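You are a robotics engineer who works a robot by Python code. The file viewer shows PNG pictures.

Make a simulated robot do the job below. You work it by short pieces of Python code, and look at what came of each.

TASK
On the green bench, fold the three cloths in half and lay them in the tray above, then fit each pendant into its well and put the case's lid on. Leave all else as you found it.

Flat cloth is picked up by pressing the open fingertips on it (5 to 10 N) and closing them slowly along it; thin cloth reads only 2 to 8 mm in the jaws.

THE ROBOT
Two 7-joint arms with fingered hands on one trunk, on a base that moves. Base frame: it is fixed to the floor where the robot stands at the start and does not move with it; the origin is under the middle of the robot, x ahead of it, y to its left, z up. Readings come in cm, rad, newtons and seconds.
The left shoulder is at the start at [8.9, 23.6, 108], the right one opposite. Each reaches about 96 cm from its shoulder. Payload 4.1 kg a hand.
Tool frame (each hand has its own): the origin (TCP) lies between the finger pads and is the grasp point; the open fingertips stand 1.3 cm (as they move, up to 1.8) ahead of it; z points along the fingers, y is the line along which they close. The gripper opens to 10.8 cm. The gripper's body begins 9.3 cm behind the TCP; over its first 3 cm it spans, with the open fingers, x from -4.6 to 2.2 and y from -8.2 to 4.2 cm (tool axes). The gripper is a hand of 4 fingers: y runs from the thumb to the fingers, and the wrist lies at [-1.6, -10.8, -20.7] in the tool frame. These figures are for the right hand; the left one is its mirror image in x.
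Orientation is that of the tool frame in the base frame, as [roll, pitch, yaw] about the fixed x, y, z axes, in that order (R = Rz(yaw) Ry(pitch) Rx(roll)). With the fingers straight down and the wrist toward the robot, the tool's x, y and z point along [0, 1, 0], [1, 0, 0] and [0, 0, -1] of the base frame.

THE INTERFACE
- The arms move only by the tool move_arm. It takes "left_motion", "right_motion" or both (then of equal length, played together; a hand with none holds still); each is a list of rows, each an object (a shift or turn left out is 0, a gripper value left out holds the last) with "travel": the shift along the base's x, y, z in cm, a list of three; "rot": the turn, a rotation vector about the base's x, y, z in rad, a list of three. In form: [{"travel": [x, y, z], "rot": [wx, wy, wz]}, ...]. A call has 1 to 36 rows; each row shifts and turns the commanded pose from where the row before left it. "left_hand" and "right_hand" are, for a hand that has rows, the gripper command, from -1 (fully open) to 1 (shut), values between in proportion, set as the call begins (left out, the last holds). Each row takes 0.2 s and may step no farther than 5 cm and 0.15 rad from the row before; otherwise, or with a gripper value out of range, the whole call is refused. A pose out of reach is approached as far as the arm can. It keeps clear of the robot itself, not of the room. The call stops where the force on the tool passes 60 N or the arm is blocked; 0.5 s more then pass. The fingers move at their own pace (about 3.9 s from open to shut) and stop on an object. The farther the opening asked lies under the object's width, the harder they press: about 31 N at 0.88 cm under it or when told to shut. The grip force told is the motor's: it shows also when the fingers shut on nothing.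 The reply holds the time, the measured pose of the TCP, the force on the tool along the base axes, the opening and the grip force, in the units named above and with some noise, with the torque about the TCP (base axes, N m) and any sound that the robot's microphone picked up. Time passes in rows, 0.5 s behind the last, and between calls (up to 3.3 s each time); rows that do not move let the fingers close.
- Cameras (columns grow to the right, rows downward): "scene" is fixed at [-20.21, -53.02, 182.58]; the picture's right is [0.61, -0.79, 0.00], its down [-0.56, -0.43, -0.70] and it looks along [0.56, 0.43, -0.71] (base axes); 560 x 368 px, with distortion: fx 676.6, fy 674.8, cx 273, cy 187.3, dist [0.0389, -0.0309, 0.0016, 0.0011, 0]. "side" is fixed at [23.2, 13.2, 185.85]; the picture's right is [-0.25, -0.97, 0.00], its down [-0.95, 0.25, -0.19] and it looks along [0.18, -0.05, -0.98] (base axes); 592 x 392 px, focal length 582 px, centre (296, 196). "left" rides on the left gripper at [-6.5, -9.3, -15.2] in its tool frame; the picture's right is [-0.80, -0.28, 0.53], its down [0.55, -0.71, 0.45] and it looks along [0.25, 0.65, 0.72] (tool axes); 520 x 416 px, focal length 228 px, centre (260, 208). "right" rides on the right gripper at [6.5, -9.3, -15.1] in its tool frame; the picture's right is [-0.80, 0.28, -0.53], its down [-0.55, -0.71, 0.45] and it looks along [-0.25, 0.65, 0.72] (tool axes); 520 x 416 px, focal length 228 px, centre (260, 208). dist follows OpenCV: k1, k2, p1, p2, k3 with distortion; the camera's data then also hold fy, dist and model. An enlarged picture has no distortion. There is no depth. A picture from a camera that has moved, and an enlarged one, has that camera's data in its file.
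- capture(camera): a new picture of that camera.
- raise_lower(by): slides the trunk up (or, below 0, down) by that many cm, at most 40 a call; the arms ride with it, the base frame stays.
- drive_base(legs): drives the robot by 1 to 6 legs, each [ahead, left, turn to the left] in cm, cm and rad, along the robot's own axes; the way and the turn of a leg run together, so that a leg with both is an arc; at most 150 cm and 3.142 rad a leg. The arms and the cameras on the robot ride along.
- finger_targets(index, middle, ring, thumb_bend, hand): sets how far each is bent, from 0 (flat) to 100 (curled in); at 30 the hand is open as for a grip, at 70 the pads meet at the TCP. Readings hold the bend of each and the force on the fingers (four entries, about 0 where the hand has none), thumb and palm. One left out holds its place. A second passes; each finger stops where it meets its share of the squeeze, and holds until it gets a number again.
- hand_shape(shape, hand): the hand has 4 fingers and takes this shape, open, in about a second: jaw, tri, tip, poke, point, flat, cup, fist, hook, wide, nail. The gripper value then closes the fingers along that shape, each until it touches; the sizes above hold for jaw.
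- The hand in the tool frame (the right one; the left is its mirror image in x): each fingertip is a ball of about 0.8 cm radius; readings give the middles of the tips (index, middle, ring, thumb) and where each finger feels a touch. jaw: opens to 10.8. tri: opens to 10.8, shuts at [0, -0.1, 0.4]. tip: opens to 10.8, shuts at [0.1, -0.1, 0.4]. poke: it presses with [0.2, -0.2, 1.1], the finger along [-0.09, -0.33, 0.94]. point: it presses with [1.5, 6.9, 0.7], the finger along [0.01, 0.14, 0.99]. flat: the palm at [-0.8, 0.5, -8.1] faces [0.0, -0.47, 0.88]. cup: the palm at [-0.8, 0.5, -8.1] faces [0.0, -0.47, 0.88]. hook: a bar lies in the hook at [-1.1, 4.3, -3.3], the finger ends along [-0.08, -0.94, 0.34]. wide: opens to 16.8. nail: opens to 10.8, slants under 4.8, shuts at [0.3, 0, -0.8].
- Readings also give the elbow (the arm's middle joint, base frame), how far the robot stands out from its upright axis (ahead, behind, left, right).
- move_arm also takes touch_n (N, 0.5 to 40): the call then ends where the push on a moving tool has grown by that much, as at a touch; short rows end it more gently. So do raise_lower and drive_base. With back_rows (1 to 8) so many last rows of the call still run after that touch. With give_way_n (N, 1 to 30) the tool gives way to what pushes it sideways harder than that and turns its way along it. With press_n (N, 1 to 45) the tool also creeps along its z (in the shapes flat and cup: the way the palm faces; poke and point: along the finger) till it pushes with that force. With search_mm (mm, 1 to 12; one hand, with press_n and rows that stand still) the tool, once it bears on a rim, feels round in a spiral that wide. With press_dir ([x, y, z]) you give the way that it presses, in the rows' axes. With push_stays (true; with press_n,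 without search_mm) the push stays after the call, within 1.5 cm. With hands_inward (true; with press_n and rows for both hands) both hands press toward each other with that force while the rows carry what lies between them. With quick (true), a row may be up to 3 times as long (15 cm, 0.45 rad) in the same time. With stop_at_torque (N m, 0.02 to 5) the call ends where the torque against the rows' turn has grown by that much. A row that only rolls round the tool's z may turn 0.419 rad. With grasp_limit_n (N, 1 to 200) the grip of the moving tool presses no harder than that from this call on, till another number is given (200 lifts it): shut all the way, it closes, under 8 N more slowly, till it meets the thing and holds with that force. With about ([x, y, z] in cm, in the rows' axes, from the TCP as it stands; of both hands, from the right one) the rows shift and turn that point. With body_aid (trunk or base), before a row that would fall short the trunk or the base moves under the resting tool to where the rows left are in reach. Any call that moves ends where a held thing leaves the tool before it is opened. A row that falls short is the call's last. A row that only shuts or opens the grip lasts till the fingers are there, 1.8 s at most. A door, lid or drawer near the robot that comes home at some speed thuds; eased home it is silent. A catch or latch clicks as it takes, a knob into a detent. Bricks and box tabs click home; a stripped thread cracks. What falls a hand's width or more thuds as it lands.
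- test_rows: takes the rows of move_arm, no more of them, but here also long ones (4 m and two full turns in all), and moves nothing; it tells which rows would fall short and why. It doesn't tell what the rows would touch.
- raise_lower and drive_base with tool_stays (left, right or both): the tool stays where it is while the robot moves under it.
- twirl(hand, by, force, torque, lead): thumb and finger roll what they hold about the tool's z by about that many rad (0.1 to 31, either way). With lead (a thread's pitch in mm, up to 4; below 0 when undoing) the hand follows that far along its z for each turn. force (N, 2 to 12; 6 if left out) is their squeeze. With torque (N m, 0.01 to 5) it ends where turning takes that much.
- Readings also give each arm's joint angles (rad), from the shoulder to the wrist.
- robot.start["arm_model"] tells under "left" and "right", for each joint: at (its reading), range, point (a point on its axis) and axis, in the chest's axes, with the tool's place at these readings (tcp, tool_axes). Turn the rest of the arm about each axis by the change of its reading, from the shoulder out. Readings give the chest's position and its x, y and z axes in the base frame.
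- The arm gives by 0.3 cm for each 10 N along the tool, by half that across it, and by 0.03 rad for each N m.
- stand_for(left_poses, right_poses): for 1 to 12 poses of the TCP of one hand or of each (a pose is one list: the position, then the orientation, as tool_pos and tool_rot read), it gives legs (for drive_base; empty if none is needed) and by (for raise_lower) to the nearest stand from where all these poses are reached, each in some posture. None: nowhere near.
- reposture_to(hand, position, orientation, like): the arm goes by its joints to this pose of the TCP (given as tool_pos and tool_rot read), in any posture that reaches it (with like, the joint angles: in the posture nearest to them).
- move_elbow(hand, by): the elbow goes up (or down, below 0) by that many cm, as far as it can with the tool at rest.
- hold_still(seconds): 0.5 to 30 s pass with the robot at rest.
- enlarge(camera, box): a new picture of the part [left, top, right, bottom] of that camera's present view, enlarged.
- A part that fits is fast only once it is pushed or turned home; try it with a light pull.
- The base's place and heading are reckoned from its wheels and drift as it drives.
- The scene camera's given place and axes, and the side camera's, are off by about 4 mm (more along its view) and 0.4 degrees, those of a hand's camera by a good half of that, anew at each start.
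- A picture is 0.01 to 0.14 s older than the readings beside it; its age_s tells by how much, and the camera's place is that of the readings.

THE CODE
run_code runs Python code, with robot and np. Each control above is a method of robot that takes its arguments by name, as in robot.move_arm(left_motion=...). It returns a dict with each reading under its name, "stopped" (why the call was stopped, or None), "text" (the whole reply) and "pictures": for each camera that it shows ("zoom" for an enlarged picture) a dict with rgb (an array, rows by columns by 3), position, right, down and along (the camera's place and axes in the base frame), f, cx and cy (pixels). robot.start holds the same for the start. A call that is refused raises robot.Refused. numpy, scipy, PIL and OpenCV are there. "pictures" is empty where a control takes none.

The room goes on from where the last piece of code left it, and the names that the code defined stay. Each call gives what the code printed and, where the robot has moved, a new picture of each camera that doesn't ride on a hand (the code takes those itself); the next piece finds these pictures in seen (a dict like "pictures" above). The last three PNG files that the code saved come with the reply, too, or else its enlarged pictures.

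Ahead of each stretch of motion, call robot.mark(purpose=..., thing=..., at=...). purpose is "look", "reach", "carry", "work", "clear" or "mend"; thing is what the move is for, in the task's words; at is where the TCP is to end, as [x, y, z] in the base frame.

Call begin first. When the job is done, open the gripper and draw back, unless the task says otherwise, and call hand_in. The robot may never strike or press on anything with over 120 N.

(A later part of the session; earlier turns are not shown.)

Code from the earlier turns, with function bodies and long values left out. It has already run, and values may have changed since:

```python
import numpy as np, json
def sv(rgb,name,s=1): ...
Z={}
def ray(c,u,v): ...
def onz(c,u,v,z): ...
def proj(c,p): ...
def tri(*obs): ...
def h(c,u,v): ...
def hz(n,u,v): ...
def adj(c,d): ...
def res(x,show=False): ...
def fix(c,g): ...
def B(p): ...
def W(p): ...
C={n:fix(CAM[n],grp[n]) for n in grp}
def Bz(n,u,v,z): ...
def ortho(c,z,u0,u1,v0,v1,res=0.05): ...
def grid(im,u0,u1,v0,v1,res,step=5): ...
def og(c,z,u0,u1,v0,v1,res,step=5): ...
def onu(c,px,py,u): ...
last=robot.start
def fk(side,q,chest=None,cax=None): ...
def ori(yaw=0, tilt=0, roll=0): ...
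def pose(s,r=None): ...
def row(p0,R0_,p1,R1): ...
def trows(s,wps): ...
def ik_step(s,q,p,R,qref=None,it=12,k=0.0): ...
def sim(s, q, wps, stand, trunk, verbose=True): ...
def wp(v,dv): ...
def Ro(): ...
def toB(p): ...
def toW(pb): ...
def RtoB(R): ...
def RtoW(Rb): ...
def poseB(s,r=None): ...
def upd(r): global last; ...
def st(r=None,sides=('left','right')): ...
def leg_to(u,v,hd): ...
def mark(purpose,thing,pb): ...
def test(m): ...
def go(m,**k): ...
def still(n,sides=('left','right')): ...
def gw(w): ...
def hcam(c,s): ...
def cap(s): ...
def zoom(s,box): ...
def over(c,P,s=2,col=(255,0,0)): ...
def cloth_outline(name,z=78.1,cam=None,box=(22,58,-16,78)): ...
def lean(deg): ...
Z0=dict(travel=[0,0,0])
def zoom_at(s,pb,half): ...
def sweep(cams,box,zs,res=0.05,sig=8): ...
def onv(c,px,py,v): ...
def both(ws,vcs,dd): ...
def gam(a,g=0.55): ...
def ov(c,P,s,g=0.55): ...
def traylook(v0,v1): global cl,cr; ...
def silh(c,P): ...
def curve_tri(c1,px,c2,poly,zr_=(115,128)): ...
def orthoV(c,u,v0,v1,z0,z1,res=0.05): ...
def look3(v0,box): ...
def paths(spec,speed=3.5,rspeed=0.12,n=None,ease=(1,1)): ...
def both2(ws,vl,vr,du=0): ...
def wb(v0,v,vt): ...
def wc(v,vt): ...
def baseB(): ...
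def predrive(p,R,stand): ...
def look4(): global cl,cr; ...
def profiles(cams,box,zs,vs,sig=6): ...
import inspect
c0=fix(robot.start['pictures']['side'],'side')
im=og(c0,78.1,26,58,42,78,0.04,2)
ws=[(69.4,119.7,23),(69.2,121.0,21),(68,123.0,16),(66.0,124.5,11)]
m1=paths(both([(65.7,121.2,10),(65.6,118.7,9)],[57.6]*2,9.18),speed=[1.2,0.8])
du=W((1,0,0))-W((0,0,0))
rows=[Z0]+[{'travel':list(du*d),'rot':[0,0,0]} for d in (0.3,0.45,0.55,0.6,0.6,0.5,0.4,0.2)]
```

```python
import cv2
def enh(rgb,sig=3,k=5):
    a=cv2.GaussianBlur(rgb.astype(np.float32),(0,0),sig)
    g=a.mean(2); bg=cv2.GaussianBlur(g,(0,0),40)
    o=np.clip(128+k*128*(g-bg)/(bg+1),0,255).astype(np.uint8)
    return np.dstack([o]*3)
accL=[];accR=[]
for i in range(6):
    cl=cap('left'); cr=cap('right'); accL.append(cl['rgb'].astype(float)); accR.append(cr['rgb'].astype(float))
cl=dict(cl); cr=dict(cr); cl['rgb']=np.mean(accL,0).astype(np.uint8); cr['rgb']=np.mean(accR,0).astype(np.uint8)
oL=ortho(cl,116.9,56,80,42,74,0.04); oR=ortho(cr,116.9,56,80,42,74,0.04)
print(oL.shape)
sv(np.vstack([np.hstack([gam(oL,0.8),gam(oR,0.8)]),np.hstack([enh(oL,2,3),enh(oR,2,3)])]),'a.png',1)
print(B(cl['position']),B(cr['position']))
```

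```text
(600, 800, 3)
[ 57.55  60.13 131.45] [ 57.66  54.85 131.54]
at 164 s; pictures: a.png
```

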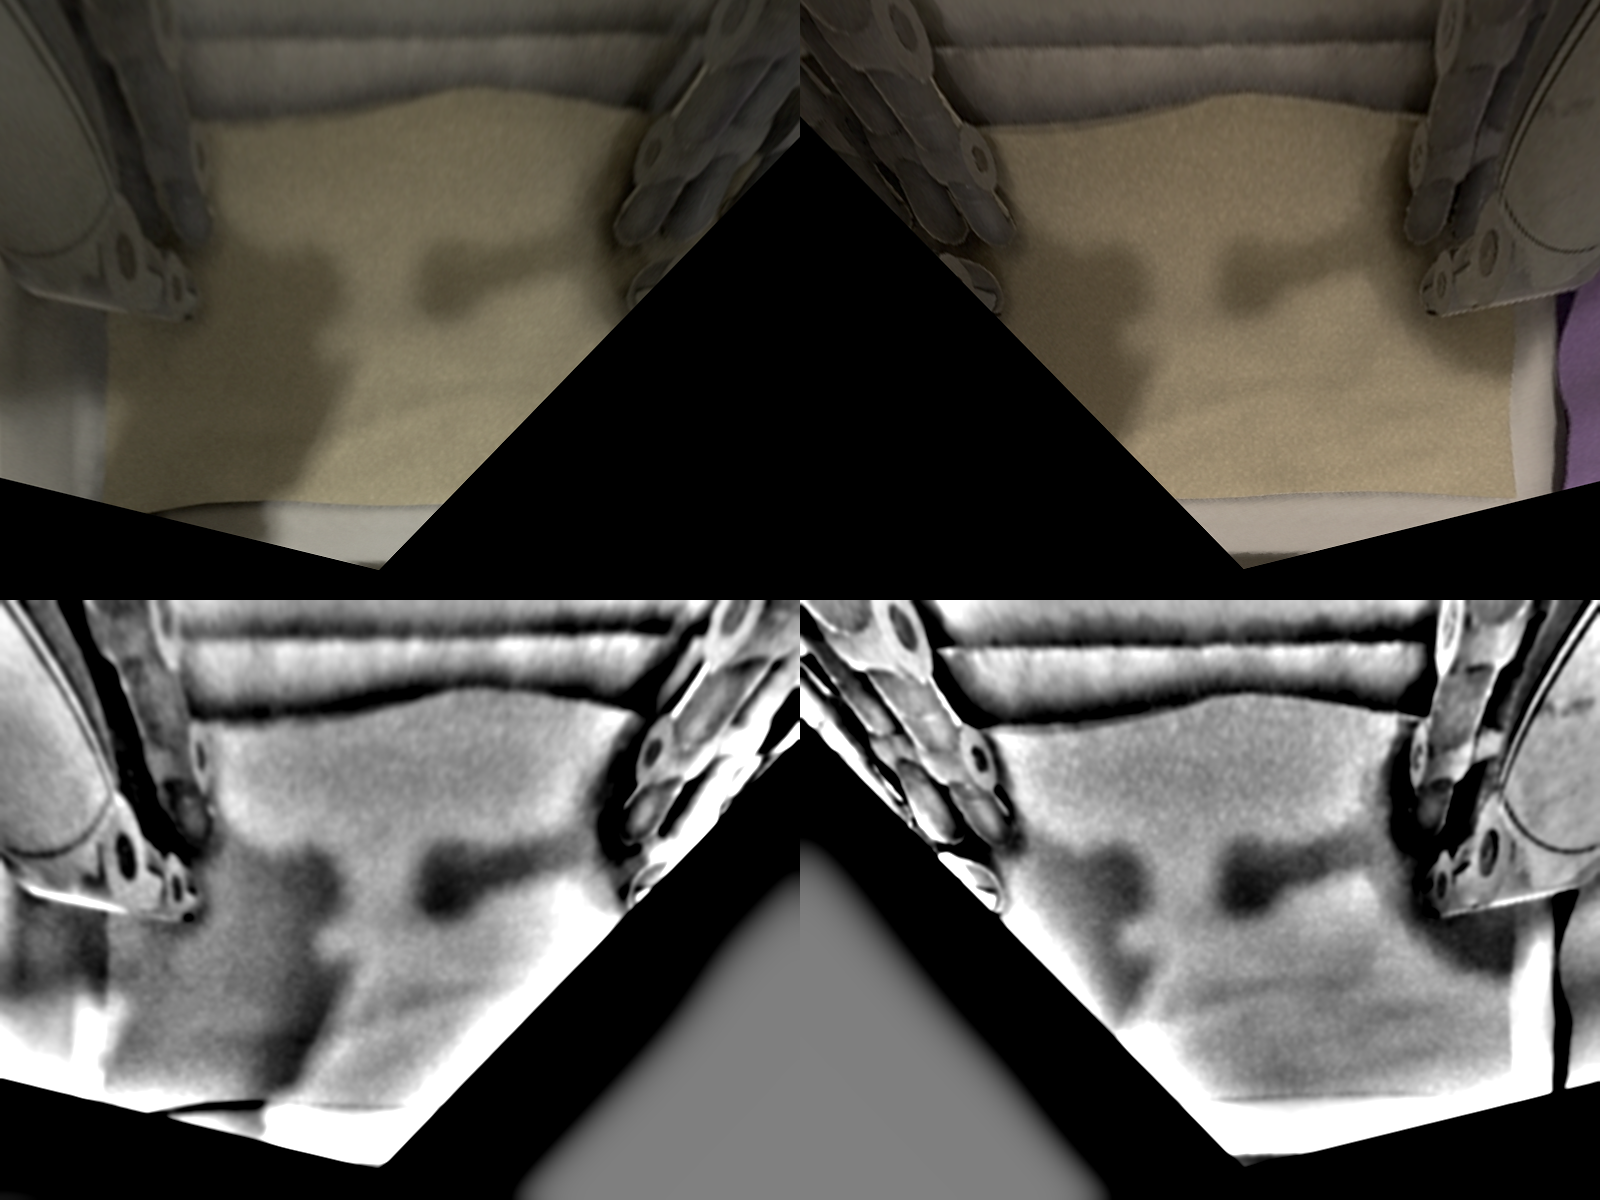

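```python
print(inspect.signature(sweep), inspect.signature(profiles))
def hp(o,s1=1.0,s2=6):
    g=o.astype(np.float32).mean(2)
    return cv2.GaussianBlur(g,(0,0),s1)-cv2.GaussianBlur(g,(0,0),s2)
accL=[];accR=[]
for i in range(16):
    a=cap('left'); b=cap('right'); accL.append(a['rgb'].astype(np.float32)); accR.append(b['rgb'].astype(np.float32))
cl=dict(a); cr=dict(b); cl['rgb']=np.mean(accL,0); cr['rgb']=np.mean(accR,0)
def orth(c,z,u0,u1,v0,v1,res):
    us=np.arange(u1,u0,-res); vs=np.arange(v1,v0,-res)
    U,V=np.meshgrid(us,vs,indexing='ij')
    o=W((0,0,0)); eu=W((1,0,0))-o; ev=W((0,1,0))-o
    P=o+U[...,None]*eu+V[...,None]*ev+np.array([0,0,z])
    px=proj(c,P.reshape(-1,3)).reshape(U.shape+(2,)).astype(np.float32)
    return cv2.remap(np.asarray(c['rgb'],np.float32),px[...,0],px[...,1],cv2.INTER_LINEAR)
res=0.05
out={}
for u in np.arange(61,74,1.0):
    best=[]
    for z in np.arange(116,121,0.1):
        A=hp(orth(cl,z,u-1.2,u+1.2,53,61,res)); Bq=hp(orth(cr,z,u-1.2,u+1.2,53,61,res))
        a=A[14:-14,14:-14]
        r=cv2.matchTemplate(Bq[4:-4,14:-14].copy(),a.copy(),cv2.TM_CCOEFF_NORMED)
        best.append((r.max(),z,int(r.argmax())-10))
    best.sort(reverse=True)
    print(u,[(round(float(a),2),round(float(b),1),c) for a,b,c in best[:3]])
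```

```text
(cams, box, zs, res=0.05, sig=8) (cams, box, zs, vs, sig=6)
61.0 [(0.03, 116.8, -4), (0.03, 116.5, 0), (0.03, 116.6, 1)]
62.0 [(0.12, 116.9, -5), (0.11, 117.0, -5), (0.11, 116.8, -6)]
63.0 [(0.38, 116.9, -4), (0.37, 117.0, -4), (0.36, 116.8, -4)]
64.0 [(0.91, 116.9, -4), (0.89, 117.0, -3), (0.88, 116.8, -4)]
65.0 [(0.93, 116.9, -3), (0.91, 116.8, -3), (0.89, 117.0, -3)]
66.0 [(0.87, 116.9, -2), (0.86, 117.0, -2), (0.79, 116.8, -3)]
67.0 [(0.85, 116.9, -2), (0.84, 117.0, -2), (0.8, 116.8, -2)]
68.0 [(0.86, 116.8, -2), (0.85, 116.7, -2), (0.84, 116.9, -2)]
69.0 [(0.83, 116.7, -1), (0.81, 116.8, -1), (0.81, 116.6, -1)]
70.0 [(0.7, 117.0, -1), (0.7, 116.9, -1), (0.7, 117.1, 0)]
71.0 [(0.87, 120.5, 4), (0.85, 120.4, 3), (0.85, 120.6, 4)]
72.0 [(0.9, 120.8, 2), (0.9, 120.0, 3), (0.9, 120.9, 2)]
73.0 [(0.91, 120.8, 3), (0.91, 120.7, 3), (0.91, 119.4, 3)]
at 164 s; pictures: none, as the robot has not moved
```

```python
def prof(cl,cr,us,vc,hw=2.0,hu=0.45,z0=116.9,res=0.04):
    u0,u1,v0,v1=56,80,42,74
    A=hp(orth(cl,z0,u0,u1,v0,v1,res),1.0,5); Bq=hp(orth(cr,z0,u0,u1,v0,v1,res),1.0,5)
    pl=B(cl['position']); pr=B(cr['position']); b=pl[1]-pr[1]; H=pr[2]-z0
    for u in us:
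        i=int((u1-u)/res); j=int((v1-vc)/res); a=int(hu/res); w=int(hw/res)
        T=Bq[i-a:i+a,j-w:j+w].copy(); S=A[i-a-10:i+a+10,j-w-15:j+w+60].copy()
        r=cv2.matchTemplate(S,T,cv2.TM_CCOEFF_NORMED); k=np.unravel_index(r.argmax(),r.shape)
        d=(k[1]-15)*res; h=H*d/(b+d)
        print('ortho u',u,'ncc %.2f'%r.max(),'du',k[0]-10,'z %.2f'%(z0+h),'true u %.2f'%(pr[0]+(u-pr[0])*(1-h/H)))
for vc in (55,60):
    print('v',vc); prof(cl,cr,[60.8,61.5,62.5,63.5,65,67,69,70,71,72,73,74,74.6,75.2],vc,hw=1.5)
```

```text
v 55
ortho u 60.8 ncc 0.16 du 10 z 115.16 true u 61.17
ortho u 61.5 ncc 0.19 du -3 z 119.38 true u 60.85
ortho u 62.5 ncc 0.18 du 6 z 117.01 true u 62.46
ortho u 63.5 ncc 0.70 du 4 z 116.90 true u 63.50
ortho u 65 ncc 0.94 du 4 z 116.90 true u 65.00
ortho u 67 ncc 0.82 du 2 z 117.01 true u 66.93
ortho u 69 ncc 0.69 du 2 z 117.12 true u 68.83
ortho u 70 ncc 0.59 du 1 z 117.23 true u 69.73
ortho u 71 ncc 0.71 du 0 z 117.74 true u 70.24
ortho u 72 ncc 0.71 du -1 z 118.12 true u 70.81
ortho u 73 ncc 0.66 du -2 z 118.57 true u 71.25
ortho u 74 ncc 0.72 du -3 z 118.99 true u 71.67
ortho u 74.6 ncc 0.74 du -3 z 119.15 true u 72.00
ortho u 75.2 ncc 0.72 du -5 z 119.54 true u 72.04
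v 60
ortho u 60.8 ncc 0.22 du 4 z 118.99 true u 60.35
ortho u 61.5 ncc 0.19 du -10 z 115.57 true u 61.85
ortho u 62.5 ncc 0.31 du -1 z 118.39 true u 62.01
ortho u 63.5 ncc 0.83 du 5 z 116.79 true u 63.54
ortho u 65 ncc 0.87 du 4 z 116.79 true u 65.06
ortho u 67 ncc 0.75 du 3 z 116.79 true u 67.07
ortho u 69 ncc 0.71 du 1 z 116.56 true u 69.26
ortho u 70 ncc 0.75 du 1 z 116.67 true u 70.19
ortho u 71 ncc 0.68 du -1 z 117.01 true u 70.90
ortho u 72 ncc 0.68 du -1 z 117.54 true u 71.38
ortho u 73 ncc 0.58 du -1 z 118.12 true u 71.72
ortho u 74 ncc 0.58 du -3 z 118.66 true u 72.04
ortho u 74.6 ncc 0.71 du -3 z 118.91 true u 72.28
ortho u 75.2 ncc 0.85 du -4 z 119.15 true u 72.50
at 164 s; pictures: none, as the robot has not moved
```

```python
def dense(cl,cr,z0,u0,u1,v0,v1,res=0.04,sig=9,dr=(-8,45),ur=(-8,9)):
    Ao=orth(cl,z0,u0,u1,v0,v1,res); Bo=orth(cr,z0,u0,u1,v0,v1,res)
    A=hp(Ao,1.0,4); Bq=hp(Bo,1.0,4)
    val=(Bo.sum(2)>5)&(Ao.sum(2)>5)
    G=lambda x: cv2.GaussianBlur(x,(0,0),sig)
    nb=G(Bq*Bq)
    ds=list(range(*dr)); vol=np.full((len(ds),)+A.shape,-1,np.float32)
    for k,d in enumerate(ds):
        for e in range(*ur):
            As=np.roll(A,(-e,-d),(0,1))
            n=G(As*Bq)/np.sqrt(G(As*As)*nb+1e-6)
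            vol[k]=np.maximum(vol[k],n)
    k=np.clip(vol.argmax(0),1,len(ds)-2); ii,jj=np.indices(k.shape)
    a,b,c=vol[k-1,ii,jj],vol[k,ii,jj],vol[k+1,ii,jj]
    d=(k+dr[0]+0.5*(a-c)/(a-2*b+c-1e-6))*res
    pl=B(cl['position']); pr=B(cr['position']); bl=pl[1]-pr[1]; H=pr[2]-z0
    h=H*d/(bl+d)
    return z0+h,b*val
zz,q=dense(cl,cr,116.9,58,78,46,68)
def cm(zz,q,lo,hi,th=0.5):
    x=np.clip((zz-lo)/(hi-lo),0,1); im=cv2.applyColorMap((x*255).astype(np.uint8),cv2.COLORMAP_TURBO)[...,::-1].copy(); im[q<th]=0; return im
im=np.hstack([cm(zz,q,116.3,117.6),cm(zz,q,116.3,120.3)])
for u in range(58,78,2):
    y=int((78-u)/0.04)-1; cv2.line(im,(0,y),(im.shape[1],y),(160,160,160),1); cv2.putText(im,str(u),(2,y-2),0,0.45,(255,255,255),1)
sv(im,'a.png',1.5)
for v in (55,57.5,60):
    j=int((68-v)/0.04)
    print(v,[(u,round(float(zz[int((78-u)/0.04),j]),2)) for u in np.arange(61,71,0.5) if q[int((78-u)/0.04),j]>0.55])
```

```text
55 [(np.float64(63.0), 116.93), (np.float64(63.5), 116.97), (np.float64(64.0), 117.0), (np.float64(64.5), 116.98), (np.float64(65.0), 116.96), (np.float64(65.5), 116.98), (np.float64(66.0), 116.98), (np.float64(66.5), 116.97), (np.float64(67.0), 116.96), (np.float64(67.5), 116.96), (np.float64(68.0), 116.95), (np.float64(68.5), 116.95), (np.float64(69.0), 117.01), (np.float64(69.5), 117.16), (np.float64(70.0), 117.24)]
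57.5 [(np.float64(61.0), 116.87), (np.float64(61.5), 116.86), (np.float64(62.0), 116.84), (np.float64(62.5), 116.87), (np.float64(63.0), 116.88), (np.float64(63.5), 116.92), (np.float64(64.0), 116.95), (np.float64(64.5), 116.91), (np.float64(65.0), 116.89), (np.float64(65.5), 116.93), (np.float64(66.0), 116.95), (np.float64(66.5), 116.96), (np.float64(67.0), 116.94), (np.float64(67.5), 116.82), (np.float64(68.0), 116.73), (np.float64(68.5), 116.72), (np.float64(69.0), 116.75), (np.float64(69.5), 116.82), (np.float64(70.0), 116.95), (np.float64(70.5), 117.12)]
60 [(np.float64(62.5), 116.82), (np.float64(63.0), 116.8), (np.float64(63.5), 116.77), (np.float64(64.0), 116.71), (np.float64(64.5), 116.74), (np.float64(65.0), 116.74), (np.float64(65.5), 116.74), (np.float64(66.0), 116.77), (np.float64(66.5), 116.78), (np.float64(67.0), 116.76), (np.float64(67.5), 116.66), (np.float64(68.0), 116.6), (np.float64(68.5), 116.56), (np.float64(69.0), 116.54), (np.float64(69.5), 116.58), (np.float64(70.0), 116.64), (np.float64(70.5), 116.77)]
at 164 s; pictures: a.png
```

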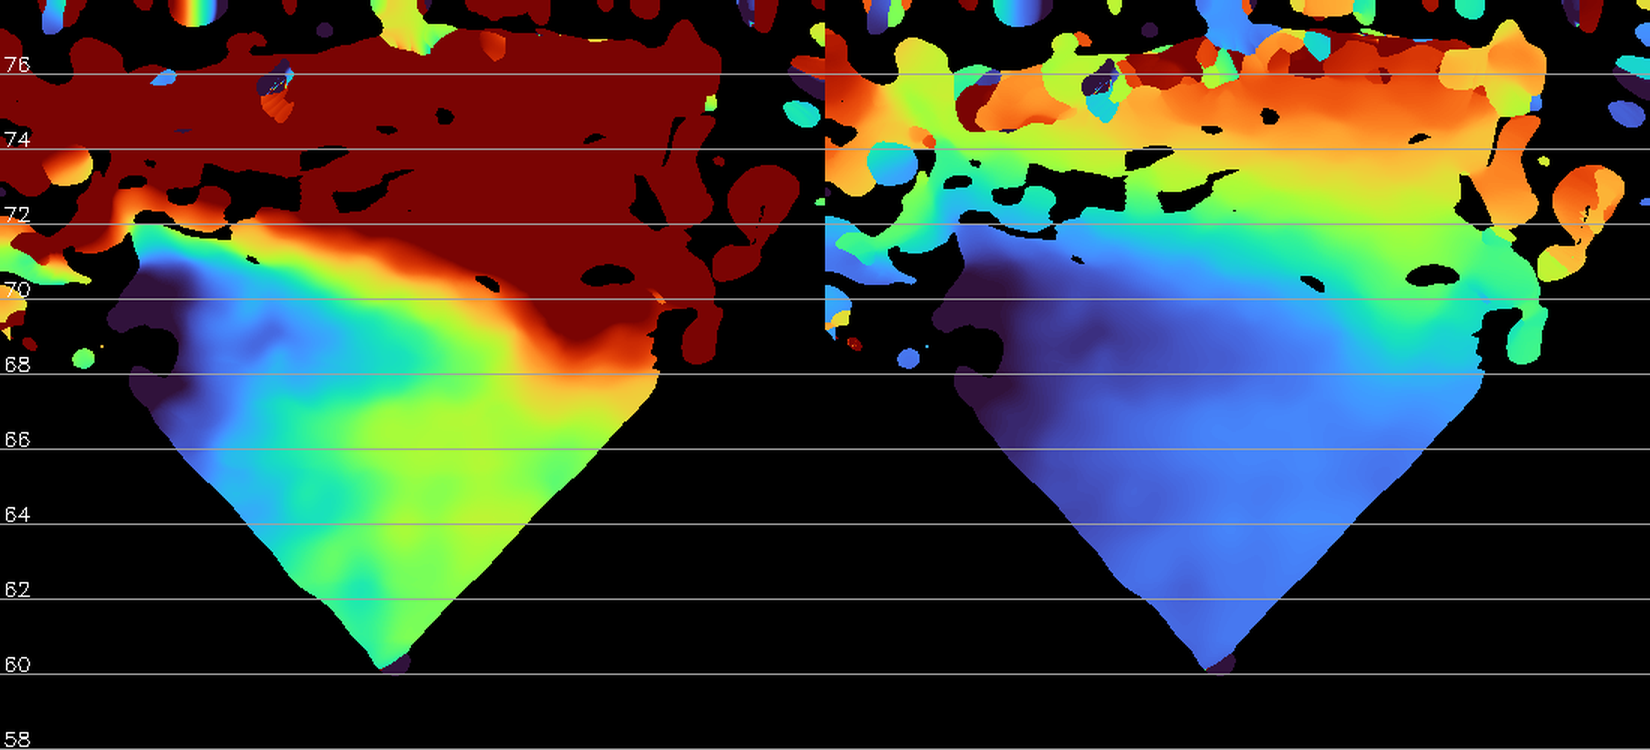

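```python
def camat(side,pb,Rb):
    c=dict(cap(side)); p0,R0=poseB(side)
    o=W((0,0,0)); M=np.array([W((1,0,0))-o,W((0,1,0))-o,[0,0,1.]]).T   # bench->base
    cp=R0.T@(M.T@(np.array(c['position'])-toW(p0)))
    d=dict(c); d['position']=toW(pb)+M@(Rb@cp)
    for k in ('right','down','along'): d[k]=M@(Rb@(R0.T@(M.T@np.array(c[k]))))
    return d
for pb,R in [((62,30,122.5),ori(25,5)),((63,29,122.5),ori(30,0)),((60,30,123.5),ori(20,5))]:
    d=camat('right',np.array(pb,float),R)
    print(pb,np.round(B(d['position']),1),[np.round(proj(d,W(p))[0]).tolist() for p in [(59,45.3,116.6),(66,45.3,116.6),(73,45.3,118)]])
sp={'left':[((68.6,66.8,120.6),ori(0,9)),((66,66.8,124),ori(0,9)),((63,66.8,125.5),ori(0,8))],
    'right':[((68.6,48.4,120.6),ori(0,9)),((66.5,44,123.3),ori(6,7)),((63,29,122.8),ori(30,0))]}
m=paths(sp,speed=[1.3,2.2,3.0]); print(test(m))
sim('right',np.array(last['right_joint angles']),sp['right'],tuple(baseB()),0)
```

```text
(62, 30, 122.5) [ 49.5  31.3 136.7] [[103.0, 163.0], [167.0, 150.0], [214.0, 133.0]]
(63, 29, 122.5) [ 51.5  29.9 137.6] [[105.0, 146.0], [171.0, 137.0], [222.0, 124.0]]
(60, 30, 123.5) [ 47.7  32.4 137.7] [[110.0, 169.0], [167.0, 152.0], [210.0, 132.0]]
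rows 11 every row is in reach
every row is in reach
left fingertips at the last pose, as now bent (base frame): [[78.4, 47.9, 125.1], [79.0, 49.7, 125.2], [79.3, 51.4, 125.6], [76.3, 49.4, 124.9]]
right fingertips at the last pose, as now bent (base frame): [[69.1, 13.5, 122.1], [69.7, 11.8, 122.2], [70.2, 10.1, 122.6], [67.0, 12.0, 122.2]]
r [ 68.6  48.4 120.6] err 0.0 margin 0.58 j6 [ 2.06  0.46 -1.33  0.63 -1.84  1.43 -2.34] elbow [ 37.  21. 129.]
r [ 66.5  44.  123.3] err 0.0 margin 0.55 j6 [ 2.05  0.62 -1.28  0.8  -1.77  1.46 -2.42] elbow [ 37.  15. 130.]
r [ 63.   29.  122.8] err 0.0 margin 0.10 j7 [ 1.88  1.   -1.13  1.08 -1.5   1.48 -2.9 ] elbow [ 37.  -1. 127.]
at 164 s; pictures: scene, side
```

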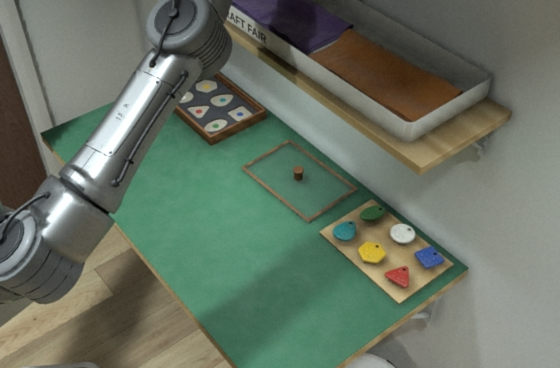

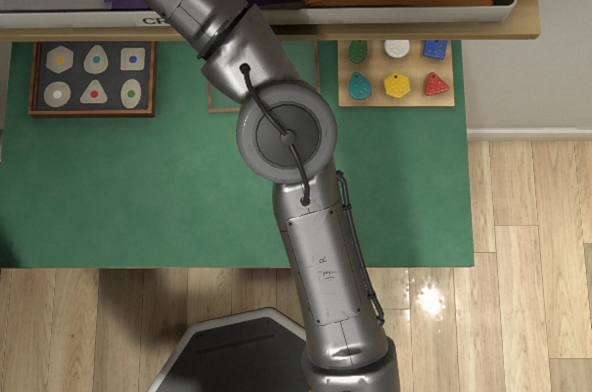

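```python
d=camat('right',np.array((63,27,122.8)),ori(10,3)); print(np.round(B(d['position']),1),[np.round(proj(d,W(p))[0]).tolist() for p in [(59,45.3,116.6),(66,45.3,116.6),(73,45.3,118)]])
sp={'left':[((68.6,66.8,120.8),ori(0,9)),((66,66.8,124),ori(0,9)),((63,66.8,125),ori(0,8))],
    'right':[((68.6,48.4,120.8),ori(0,9)),((66.5,44,123.3),ori(2,7)),((63,27,122.8),ori(10,3))]}
m=paths(sp,speed=[1.3,2.2,3.2])
mark('look','beige cloth',(63,27,122.8))
go(m); st()
def zavg(cam,pb,half,n=6):
    zs=[zoom_at(cam,pb,half) for i in range(n)]
    z=dict(zs[-1]); z['rgb']=np.mean([a['rgb'] for a in zs],0).astype(np.uint8); return z
zr=zavg('right',(66,45.5,117.5),75); sv(gam(zr['rgb'],0.75),'a.png',2.5)
cl=cap('left'); sv(gam(cl['rgb'],0.7),'b.png',2)
```

```text
[ 51.9  31.6 137.4] [[17.0, 168.0], [99.0, 136.0], [153.0, 107.0]]
t 167.3 stopped: None base [-0.91, 32.72, -0.038] chest z 107.02
left [ 63.03  66.83 124.95] rot [ 0.01 -7.83  0.14] F [1.1, -1.0, -0.4] w 0.65 g 0.1 ff [0.0, 0.0, 0.0, 0.0, 0.0, 0.0] 
    q [1.805, 0.906, -0.974, 1.295, 1.353, -1.459, 0.592] elbow [ 23.  79. 124.] tips [[-0.93, 1.1, 0.46], [0.98, 1.25, 0.39], [2.64, 1.18, -0.01], [-0.06, -1.26, 0.48]]
right [ 63.04  26.87 122.61] rot [ 0.15 -3.02  9.94] F [-0.9, 0.1, -0.2] w 0.66 g 0.0 ff [0.1, 0.0, 0.1, 0.0, 0.0, 0.0] 
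    q [1.962, 1.061, -1.223, 1.227, -1.646, 1.515, -2.503] elbow [ 35.  -2. 129.] tips [[0.97, 1.04, 0.42], [-0.88, 1.2, 0.43], [-2.71, 1.18, 0.02], [-0.01, -1.34, 0.38]]
at 167 s; pictures: scene, side, a.png, b.png
```

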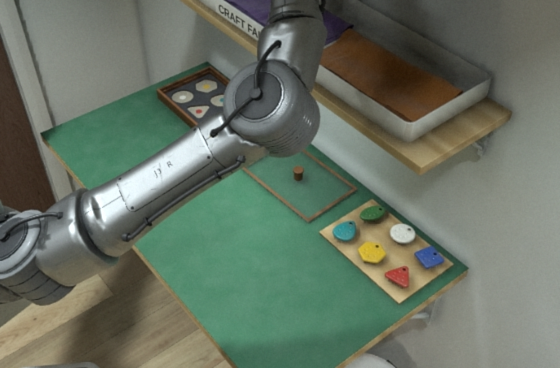

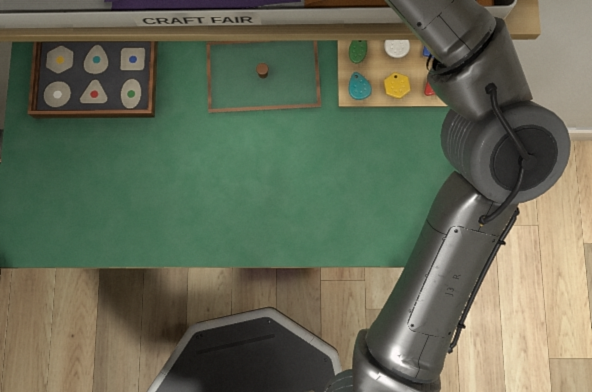

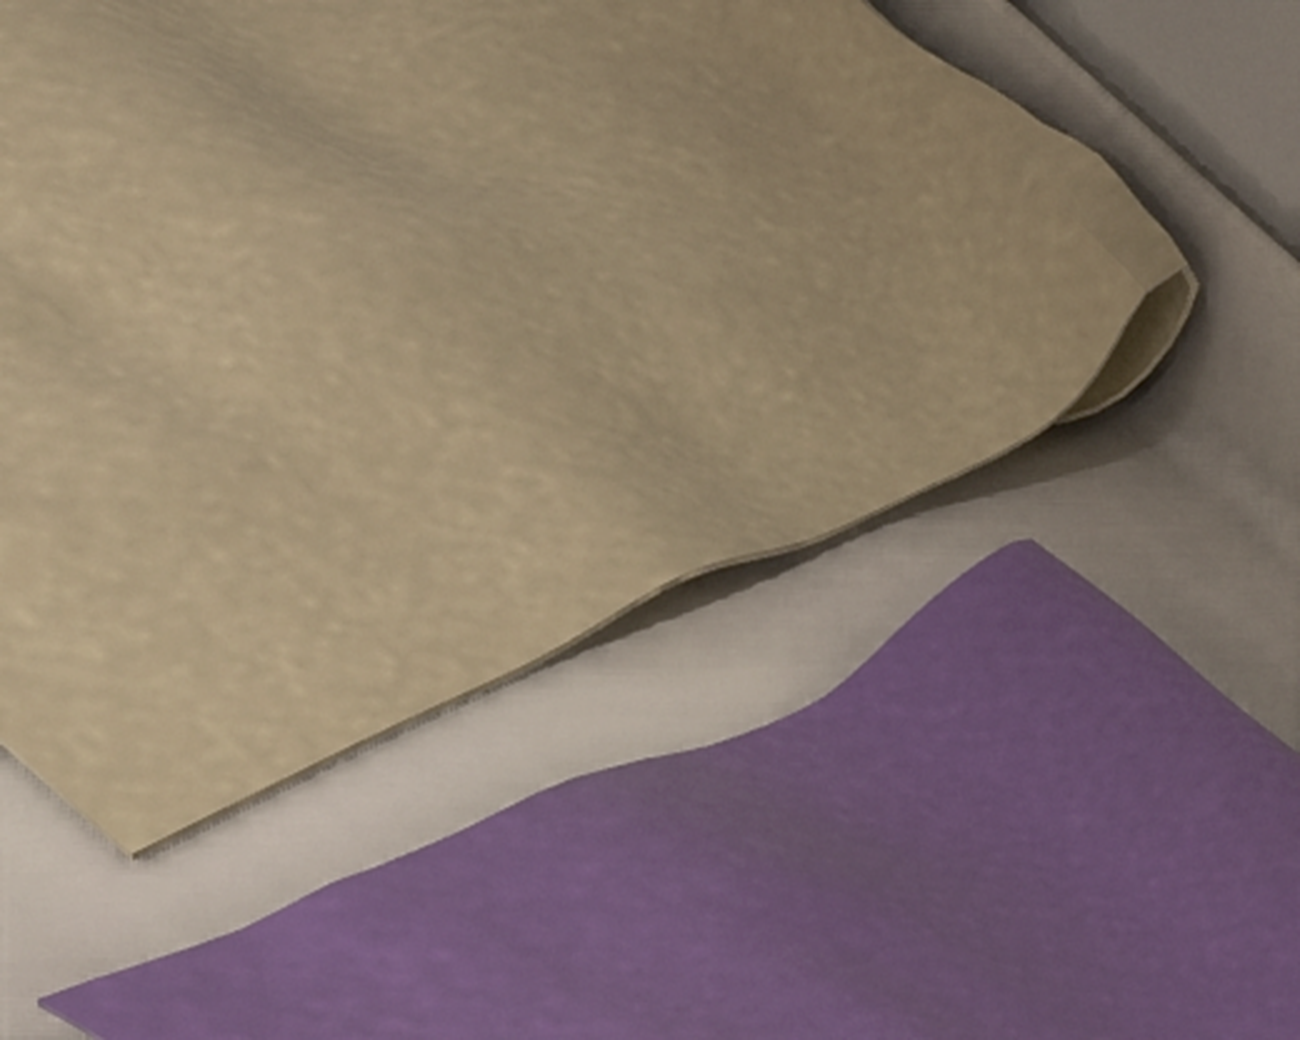

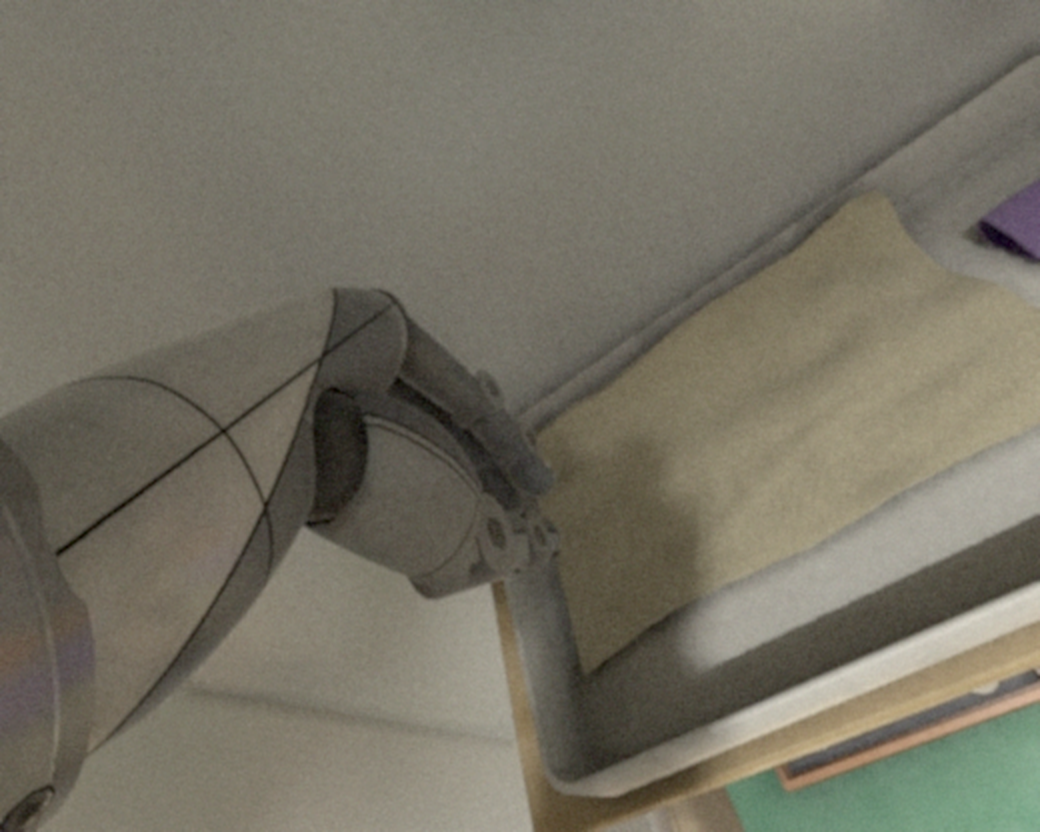

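```python
for nm,px,z in [('top corner',(133,853),116.5),('bump start',(570,640),116.55),('bump',(695,572),117.0),('after',(830,530),116.8),('ramp foot',(1050,425),117.3),('loop bottom',(1090,415),117),('loop peak',(1145,293),119.3),('loop far',(1195,287),118.6),('purple top corner',(40,1000),116.8),('purple fold',(1025,540),118.5)]:
    print(nm,np.round(B(onz(zr,px[0]/2.5,px[1]/2.5,z)),2), 'on v45.3',np.round(B(onv(zr,px[0]/2.5,px[1]/2.5,45.3)),2))
z2=zavg('right',(66,45.5,117),28,8); sv(gam(z2['rgb'],0.55),'a.png',2.5)
cr=cap('right'); sv(gam(cr['rgb'],0.7),'b.png',2)
zl=zavg('left',(66,58,117),150,6)
sv(np.hstack([og(zl,116.6,54,78,42,74,0.04,2),]),'c.png',1)
```

```text
top corner [ 60.14  44.81 116.5 ] on v45.3 [ 47.51  58.72 115.74]
bump start [ 64.79  45.17 116.55] on v45.3 [ 51.84  59.81 116.36]
bump [ 66.21  45.09 117.  ] on v45.3 [ 53.31  60.18 116.69]
after [ 68.07  45.12 116.8 ] on v45.3 [ 55.12  60.64 116.53]
ramp foot [ 71.34  45.05 117.3 ] on v45.3 [ 58.43  61.47 116.93]
loop bottom [ 72.27  45.19 117.  ] on v45.3 [ 59.15  61.65 116.83]
loop peak [ 72.26  44.9  119.3 ] on v45.3 [ 59.56  61.76 118.76]
loop far [ 73.83  45.28 118.6 ] on v45.3 [ 60.52  62.   118.57]
purple top corner [ 58.56  43.7  116.8 ] on v45.3 [ 46.52  58.47 114.12]
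purple fold [ 68.49  43.01 118.5 ] on v45.3 [ 58.51  61.49 114.78]
at 167 s; pictures: a.png, b.png, c.png
```

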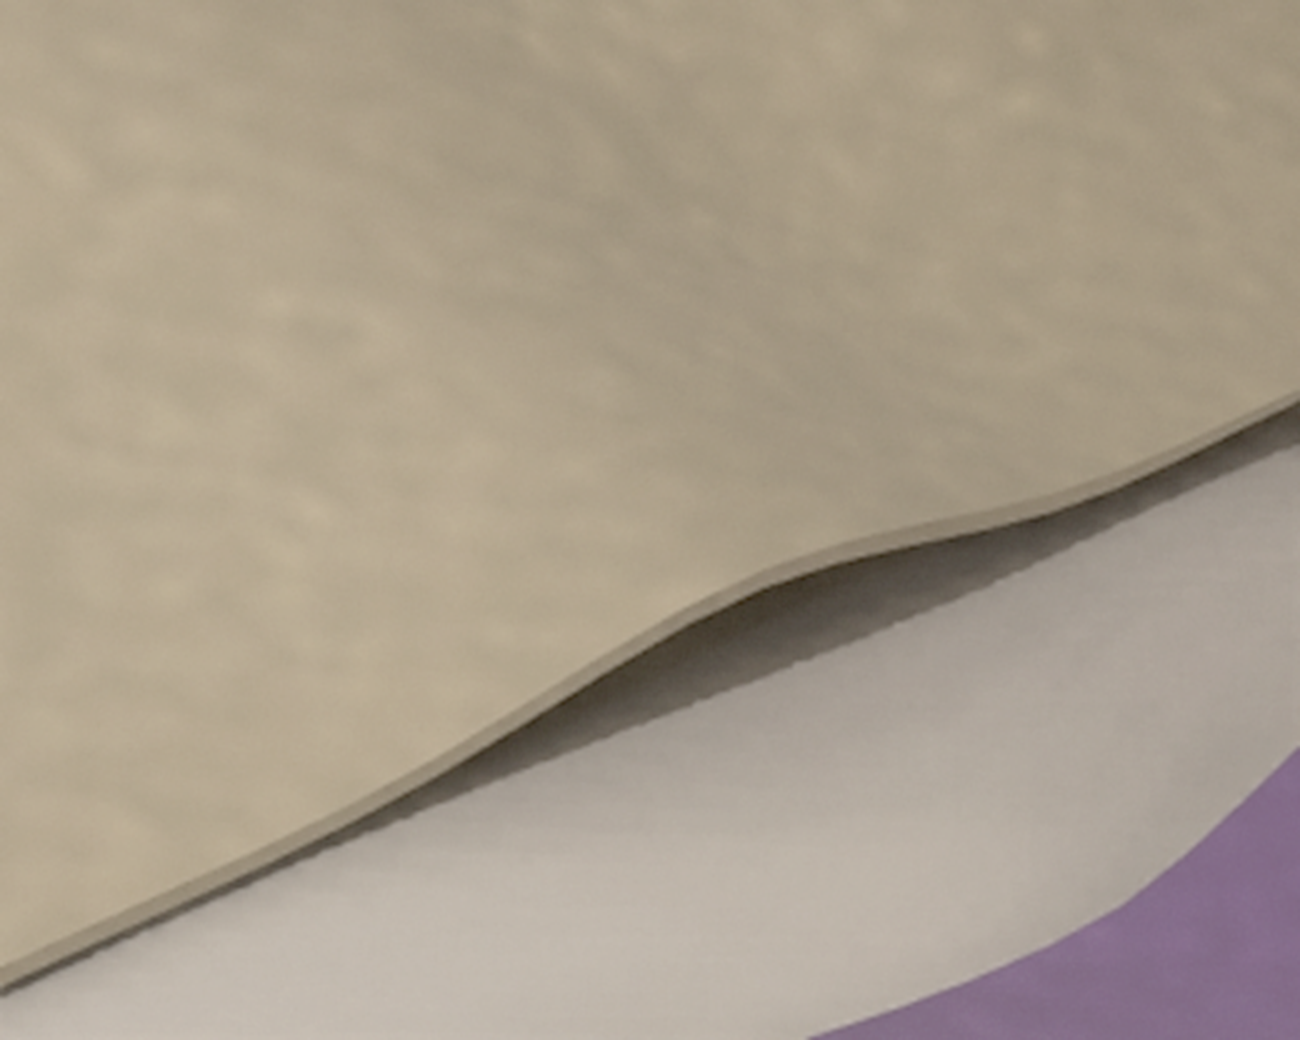

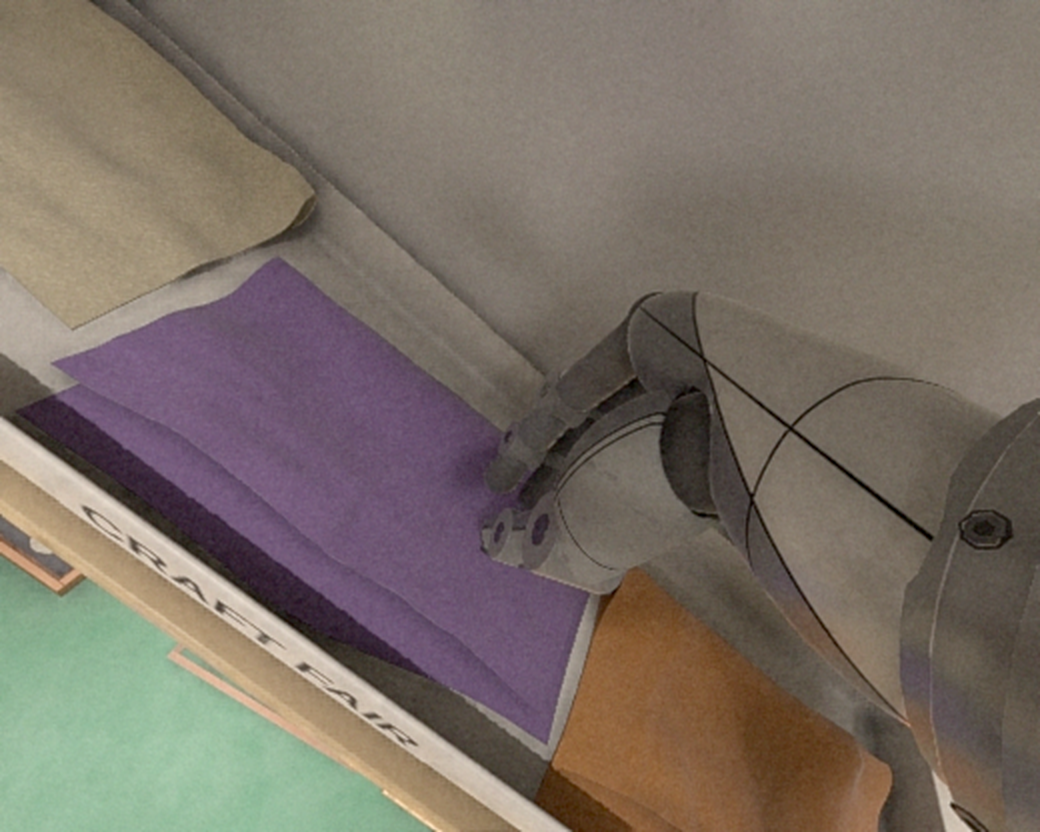

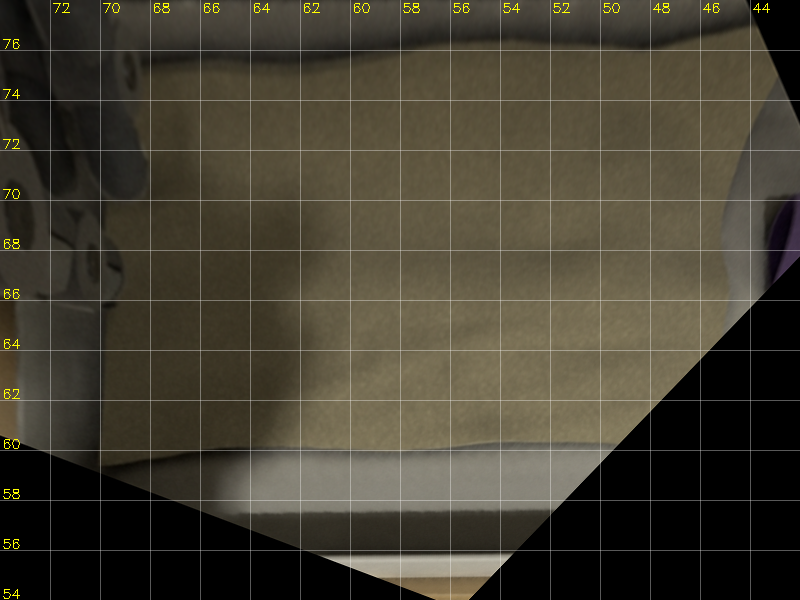

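```python
mark('mend','beige cloth',(66.3,57.5,118.2))
sp={'left':[((63.0,66.6,123.5),ori(0,11)),((62.95,66.5,121.3),ori(0,13)),((62.95,66.5,118.7),ori(0,13))],
    'right':[((63,40,122.6),ori(4,9)),((63.15,47.6,121.5),ori(0,13)),((63.15,48.3,118.7),ori(0,13))]}
m=paths(sp,speed=[3.5,2.4,0.9]); print({k:len(v) for k,v in m.items()})
go(m,left_hand=gw(3),right_hand=gw(3)); st()
rows=[Z0]+[{'travel':list(du*d),'rot':[0,0,0]} for d in (0.2,0.35,0.45,0.45,0.35,0.2)]
go({'left_motion':rows,'right_motion':rows},press_n=6,press_dir=[0,0,-1]); st()
traylook(38,76)
```

```text
{'left_motion': 12, 'right_motion': 12}
t 170.8 stopped: None base [-0.91, 32.72, -0.038] chest z 107.02
left [ 63.    66.52 118.68] rot [ -0.02 -12.7   -0.14] F [1.5, -0.2, 1.8] w 3.01 g 0.0 ff [0.0, 0.0, 0.0, 0.0, 0.0, 0.0] 
    q [1.641, 0.986, -0.962, 1.557, 1.227, -1.333, 0.742] elbow [ 21.  83. 120.] tips [[-0.96, 2.17, 0.44], [0.97, 2.31, 0.36], [2.68, 2.43, 0.07], [0.09, -2.29, 0.32]]
right [ 63.07  48.42 118.72] rot [  0.11 -12.98  -0.04] F [1.0, 0.7, 1.3] w 2.79 g 0.1 ff [0.0, 0.0, 0.1, 0.1, 0.1, 0.1] 
    q [2.068, 0.593, -1.34, 1.065, -1.897, 1.484, -2.039] elbow [ 37.  16. 130.] tips [[0.92, 2.35, 0.47], [-0.86, 2.31, 0.39], [-2.74, 2.32, 0.03], [-0.1, -2.4, 0.38]]
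t 172.7 stopped: None base [-0.91, 32.72, -0.038] chest z 107.02
left [ 64.87  66.5  118.24] rot [ -0.02 -12.7   -0.14] F [-1.2, 1.4, 4.8] w 3.03 g 0.0 ff [0.0, 0.1, 0.0, 0.0, 0.1, 0.0] 
    q [1.644, 0.942, -0.972, 1.478, 1.215, -1.311, 0.707] elbow [ 23.  81. 119.] tips [[-0.96, 2.17, 0.44], [0.97, 2.31, 0.36], [2.68, 2.43, 0.07], [0.09, -2.29, 0.32]]
right [ 65.02  48.4  118.23] rot [  0.12 -12.81   0.07] F [-1.9, 0.5, 5.2] w 2.92 g 0.0 ff [0.0, 0.0, 0.0, 0.0, 0.0, 0.0] 
    q [2.049, 0.571, -1.342, 0.991, -1.904, 1.45, -2.086] elbow [ 37.  16. 129.] tips [[0.92, 2.35, 0.47], [-0.86, 2.31, 0.39], [-2.74, 2.32, 0.03], [-0.16, -2.32, 0.27]]
at 173 s; pictures: scene, side, a.png, b.png
```

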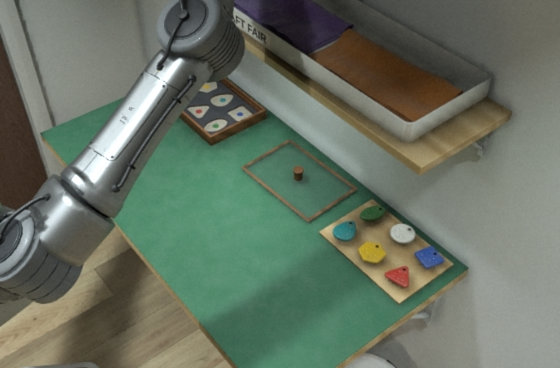

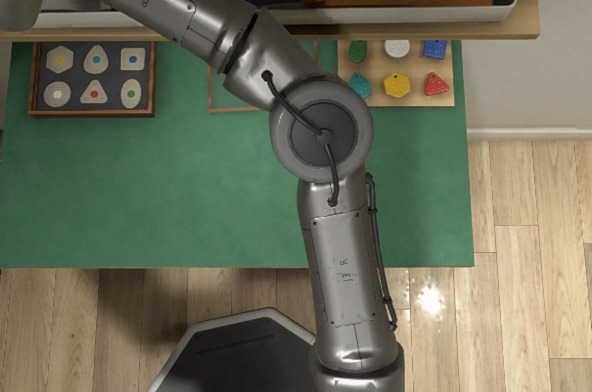

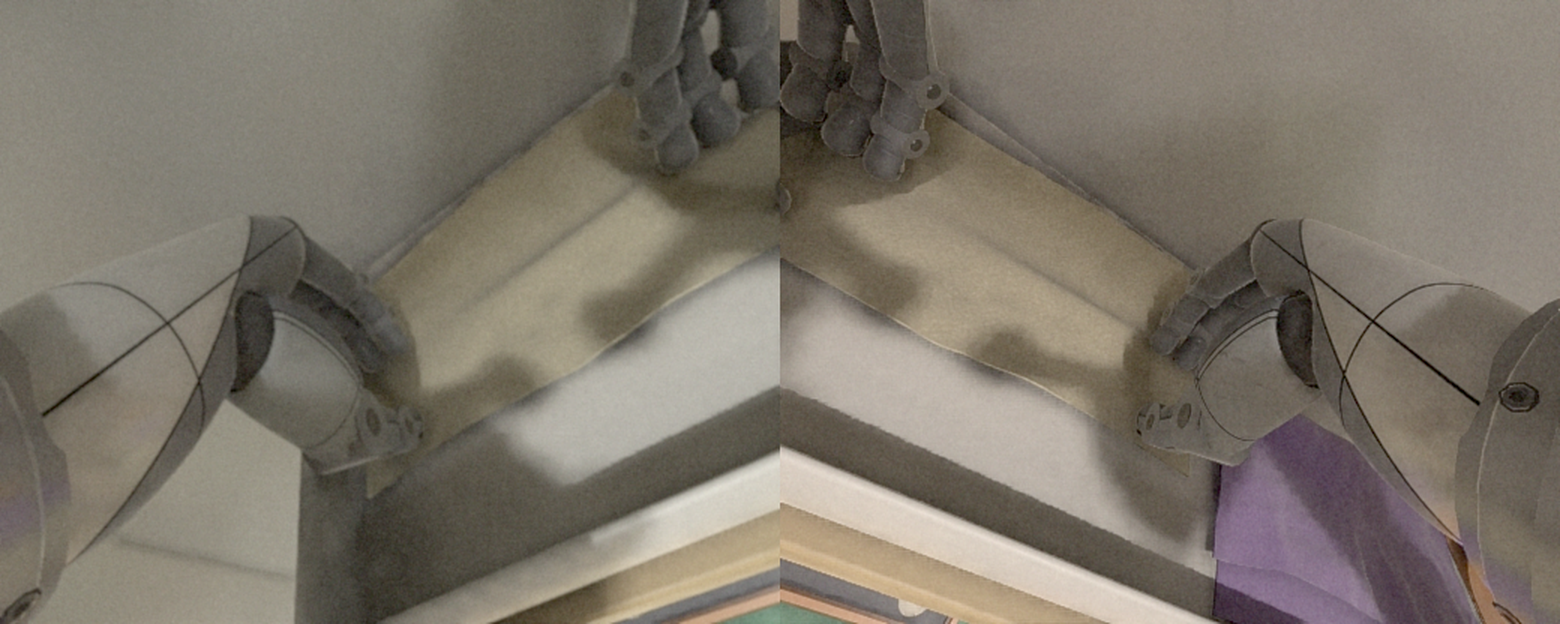

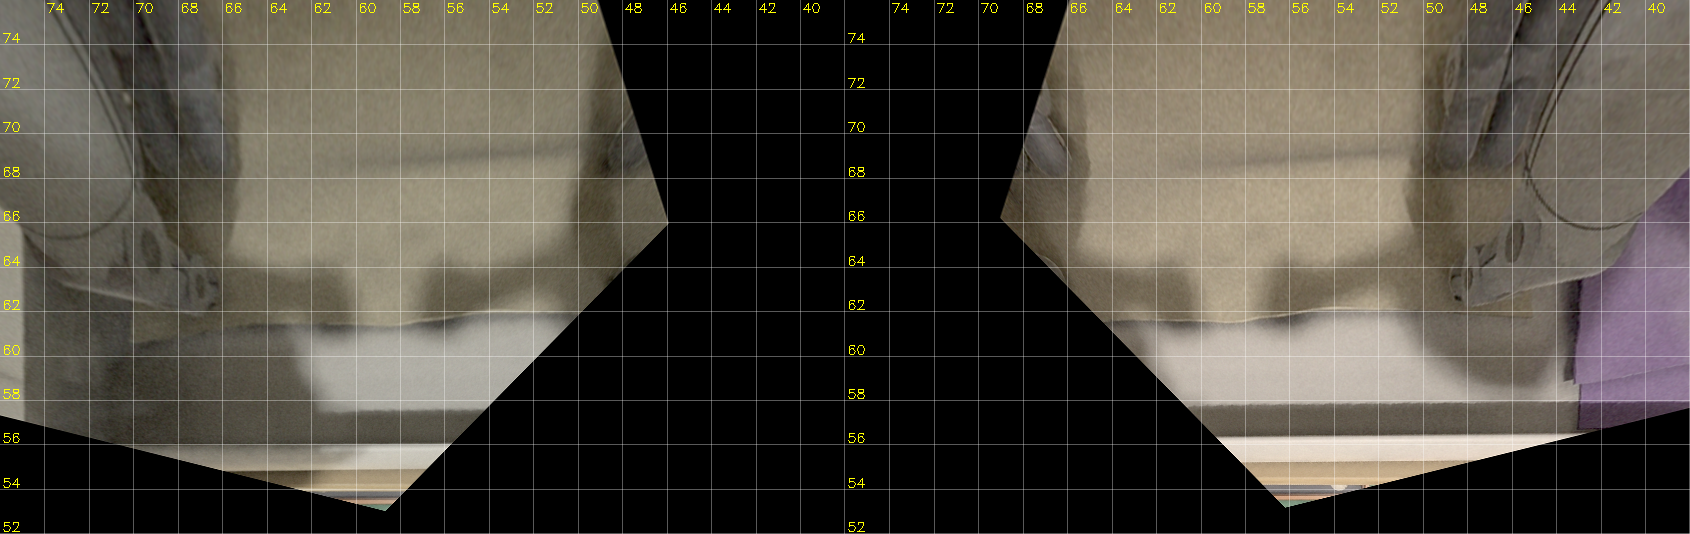

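```python
def avgcaps(n=14):
    L=[];R=[]
    for i in range(n):
        a=cap('left'); b=cap('right'); L.append(a['rgb'].astype(np.float32)); R.append(b['rgb'].astype(np.float32))
    a=dict(a); b=dict(b); a['rgb']=np.mean(L,0); b['rgb']=np.mean(R,0); return a,b
def stereo(u1=82):
    cl,cr=avgcaps()
    zz,q=dense(cl,cr,116.9,56,u1,46,68,sig=8,dr=(-8,60),ur=(-8,10))
    pr=B(cr['position']); H=pr[2]-116.9
    import matplotlib; matplotlib.use('Agg'); import matplotlib.pyplot as plt
    fig,ax=plt.subplots(figsize=(13,5))
    for v in (53,55,57.5,60,62):
        j=int((68-v)/0.04); us=u1-np.arange(zz.shape[0])*0.04; z=zz[:,j]; ok=q[:,j]>0.55
        ut=pr[0]+(us-pr[0])*(1-(z-116.9)/H)
        ax.plot(ut[ok],z[ok],'.',ms=3,label=str(v))
    ax.set_xlim(56,76); ax.set_ylim(115.5,122); ax.set_aspect('equal'); ax.grid(); ax.legend(); fig.savefig('a.png',dpi=100); plt.close(fig)
    return cl,cr,zz,q
try:
    cl,cr,zz,q=stereo()
except Exception as e:
    print('err',e)
```

```text
err No module named 'matplotlib'
at 173 s; pictures: none, as the robot has not moved
```

```python
def stereo(u1=82,vs=(53,55,57.5,60,62)):
    cl,cr=avgcaps()
    zz,q=dense(cl,cr,116.9,56,u1,46,68,sig=8,dr=(-8,60),ur=(-8,10))
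    pr=B(cr['position']); H=pr[2]-116.9
    S=60; im=np.full((7*S,21*S,3),255,np.uint8)
    for u in range(56,77): cv2.line(im,((u-56)*S,0),((u-56)*S,7*S),(210,210,210),1); cv2.putText(im,str(u),((u-56)*S+2,7*S-4),0,0.45,(0,0,0),1)
    for z in range(116,123): y=int((122.5-z)*S); cv2.line(im,(0,y),(21*S,y),(210,210,210),1); cv2.putText(im,str(z),(2,y-2),0,0.45,(0,0,0),1)
    for v,col in zip(vs,[(255,0,0),(255,140,0),(0,150,0),(0,120,255),(150,0,200)]):
        j=int((68-v)/0.04); us=u1-np.arange(zz.shape[0])*0.04; z=zz[:,j]; ok=q[:,j]>0.55
        ut=pr[0]+(us-pr[0])*(1-(z-116.9)/H)
        for a,b in zip(ut[ok],z[ok]): cv2.circle(im,(int((a-56)*S),int((122.5-b)*S)),2,col,-1)
    sv(im,'a.png',1)
    return cl,cr,zz,q
cl,cr,zz,q=stereo()
sv(np.hstack([gam(orth(cl,116.9,56,82,42,74,0.04).astype(np.uint8),0.8),gam(orth(cr,116.9,56,82,42,74,0.04).astype(np.uint8),0.8)]),'b.png',1)
```

```text
at 173 s; pictures: a.png, b.png
```

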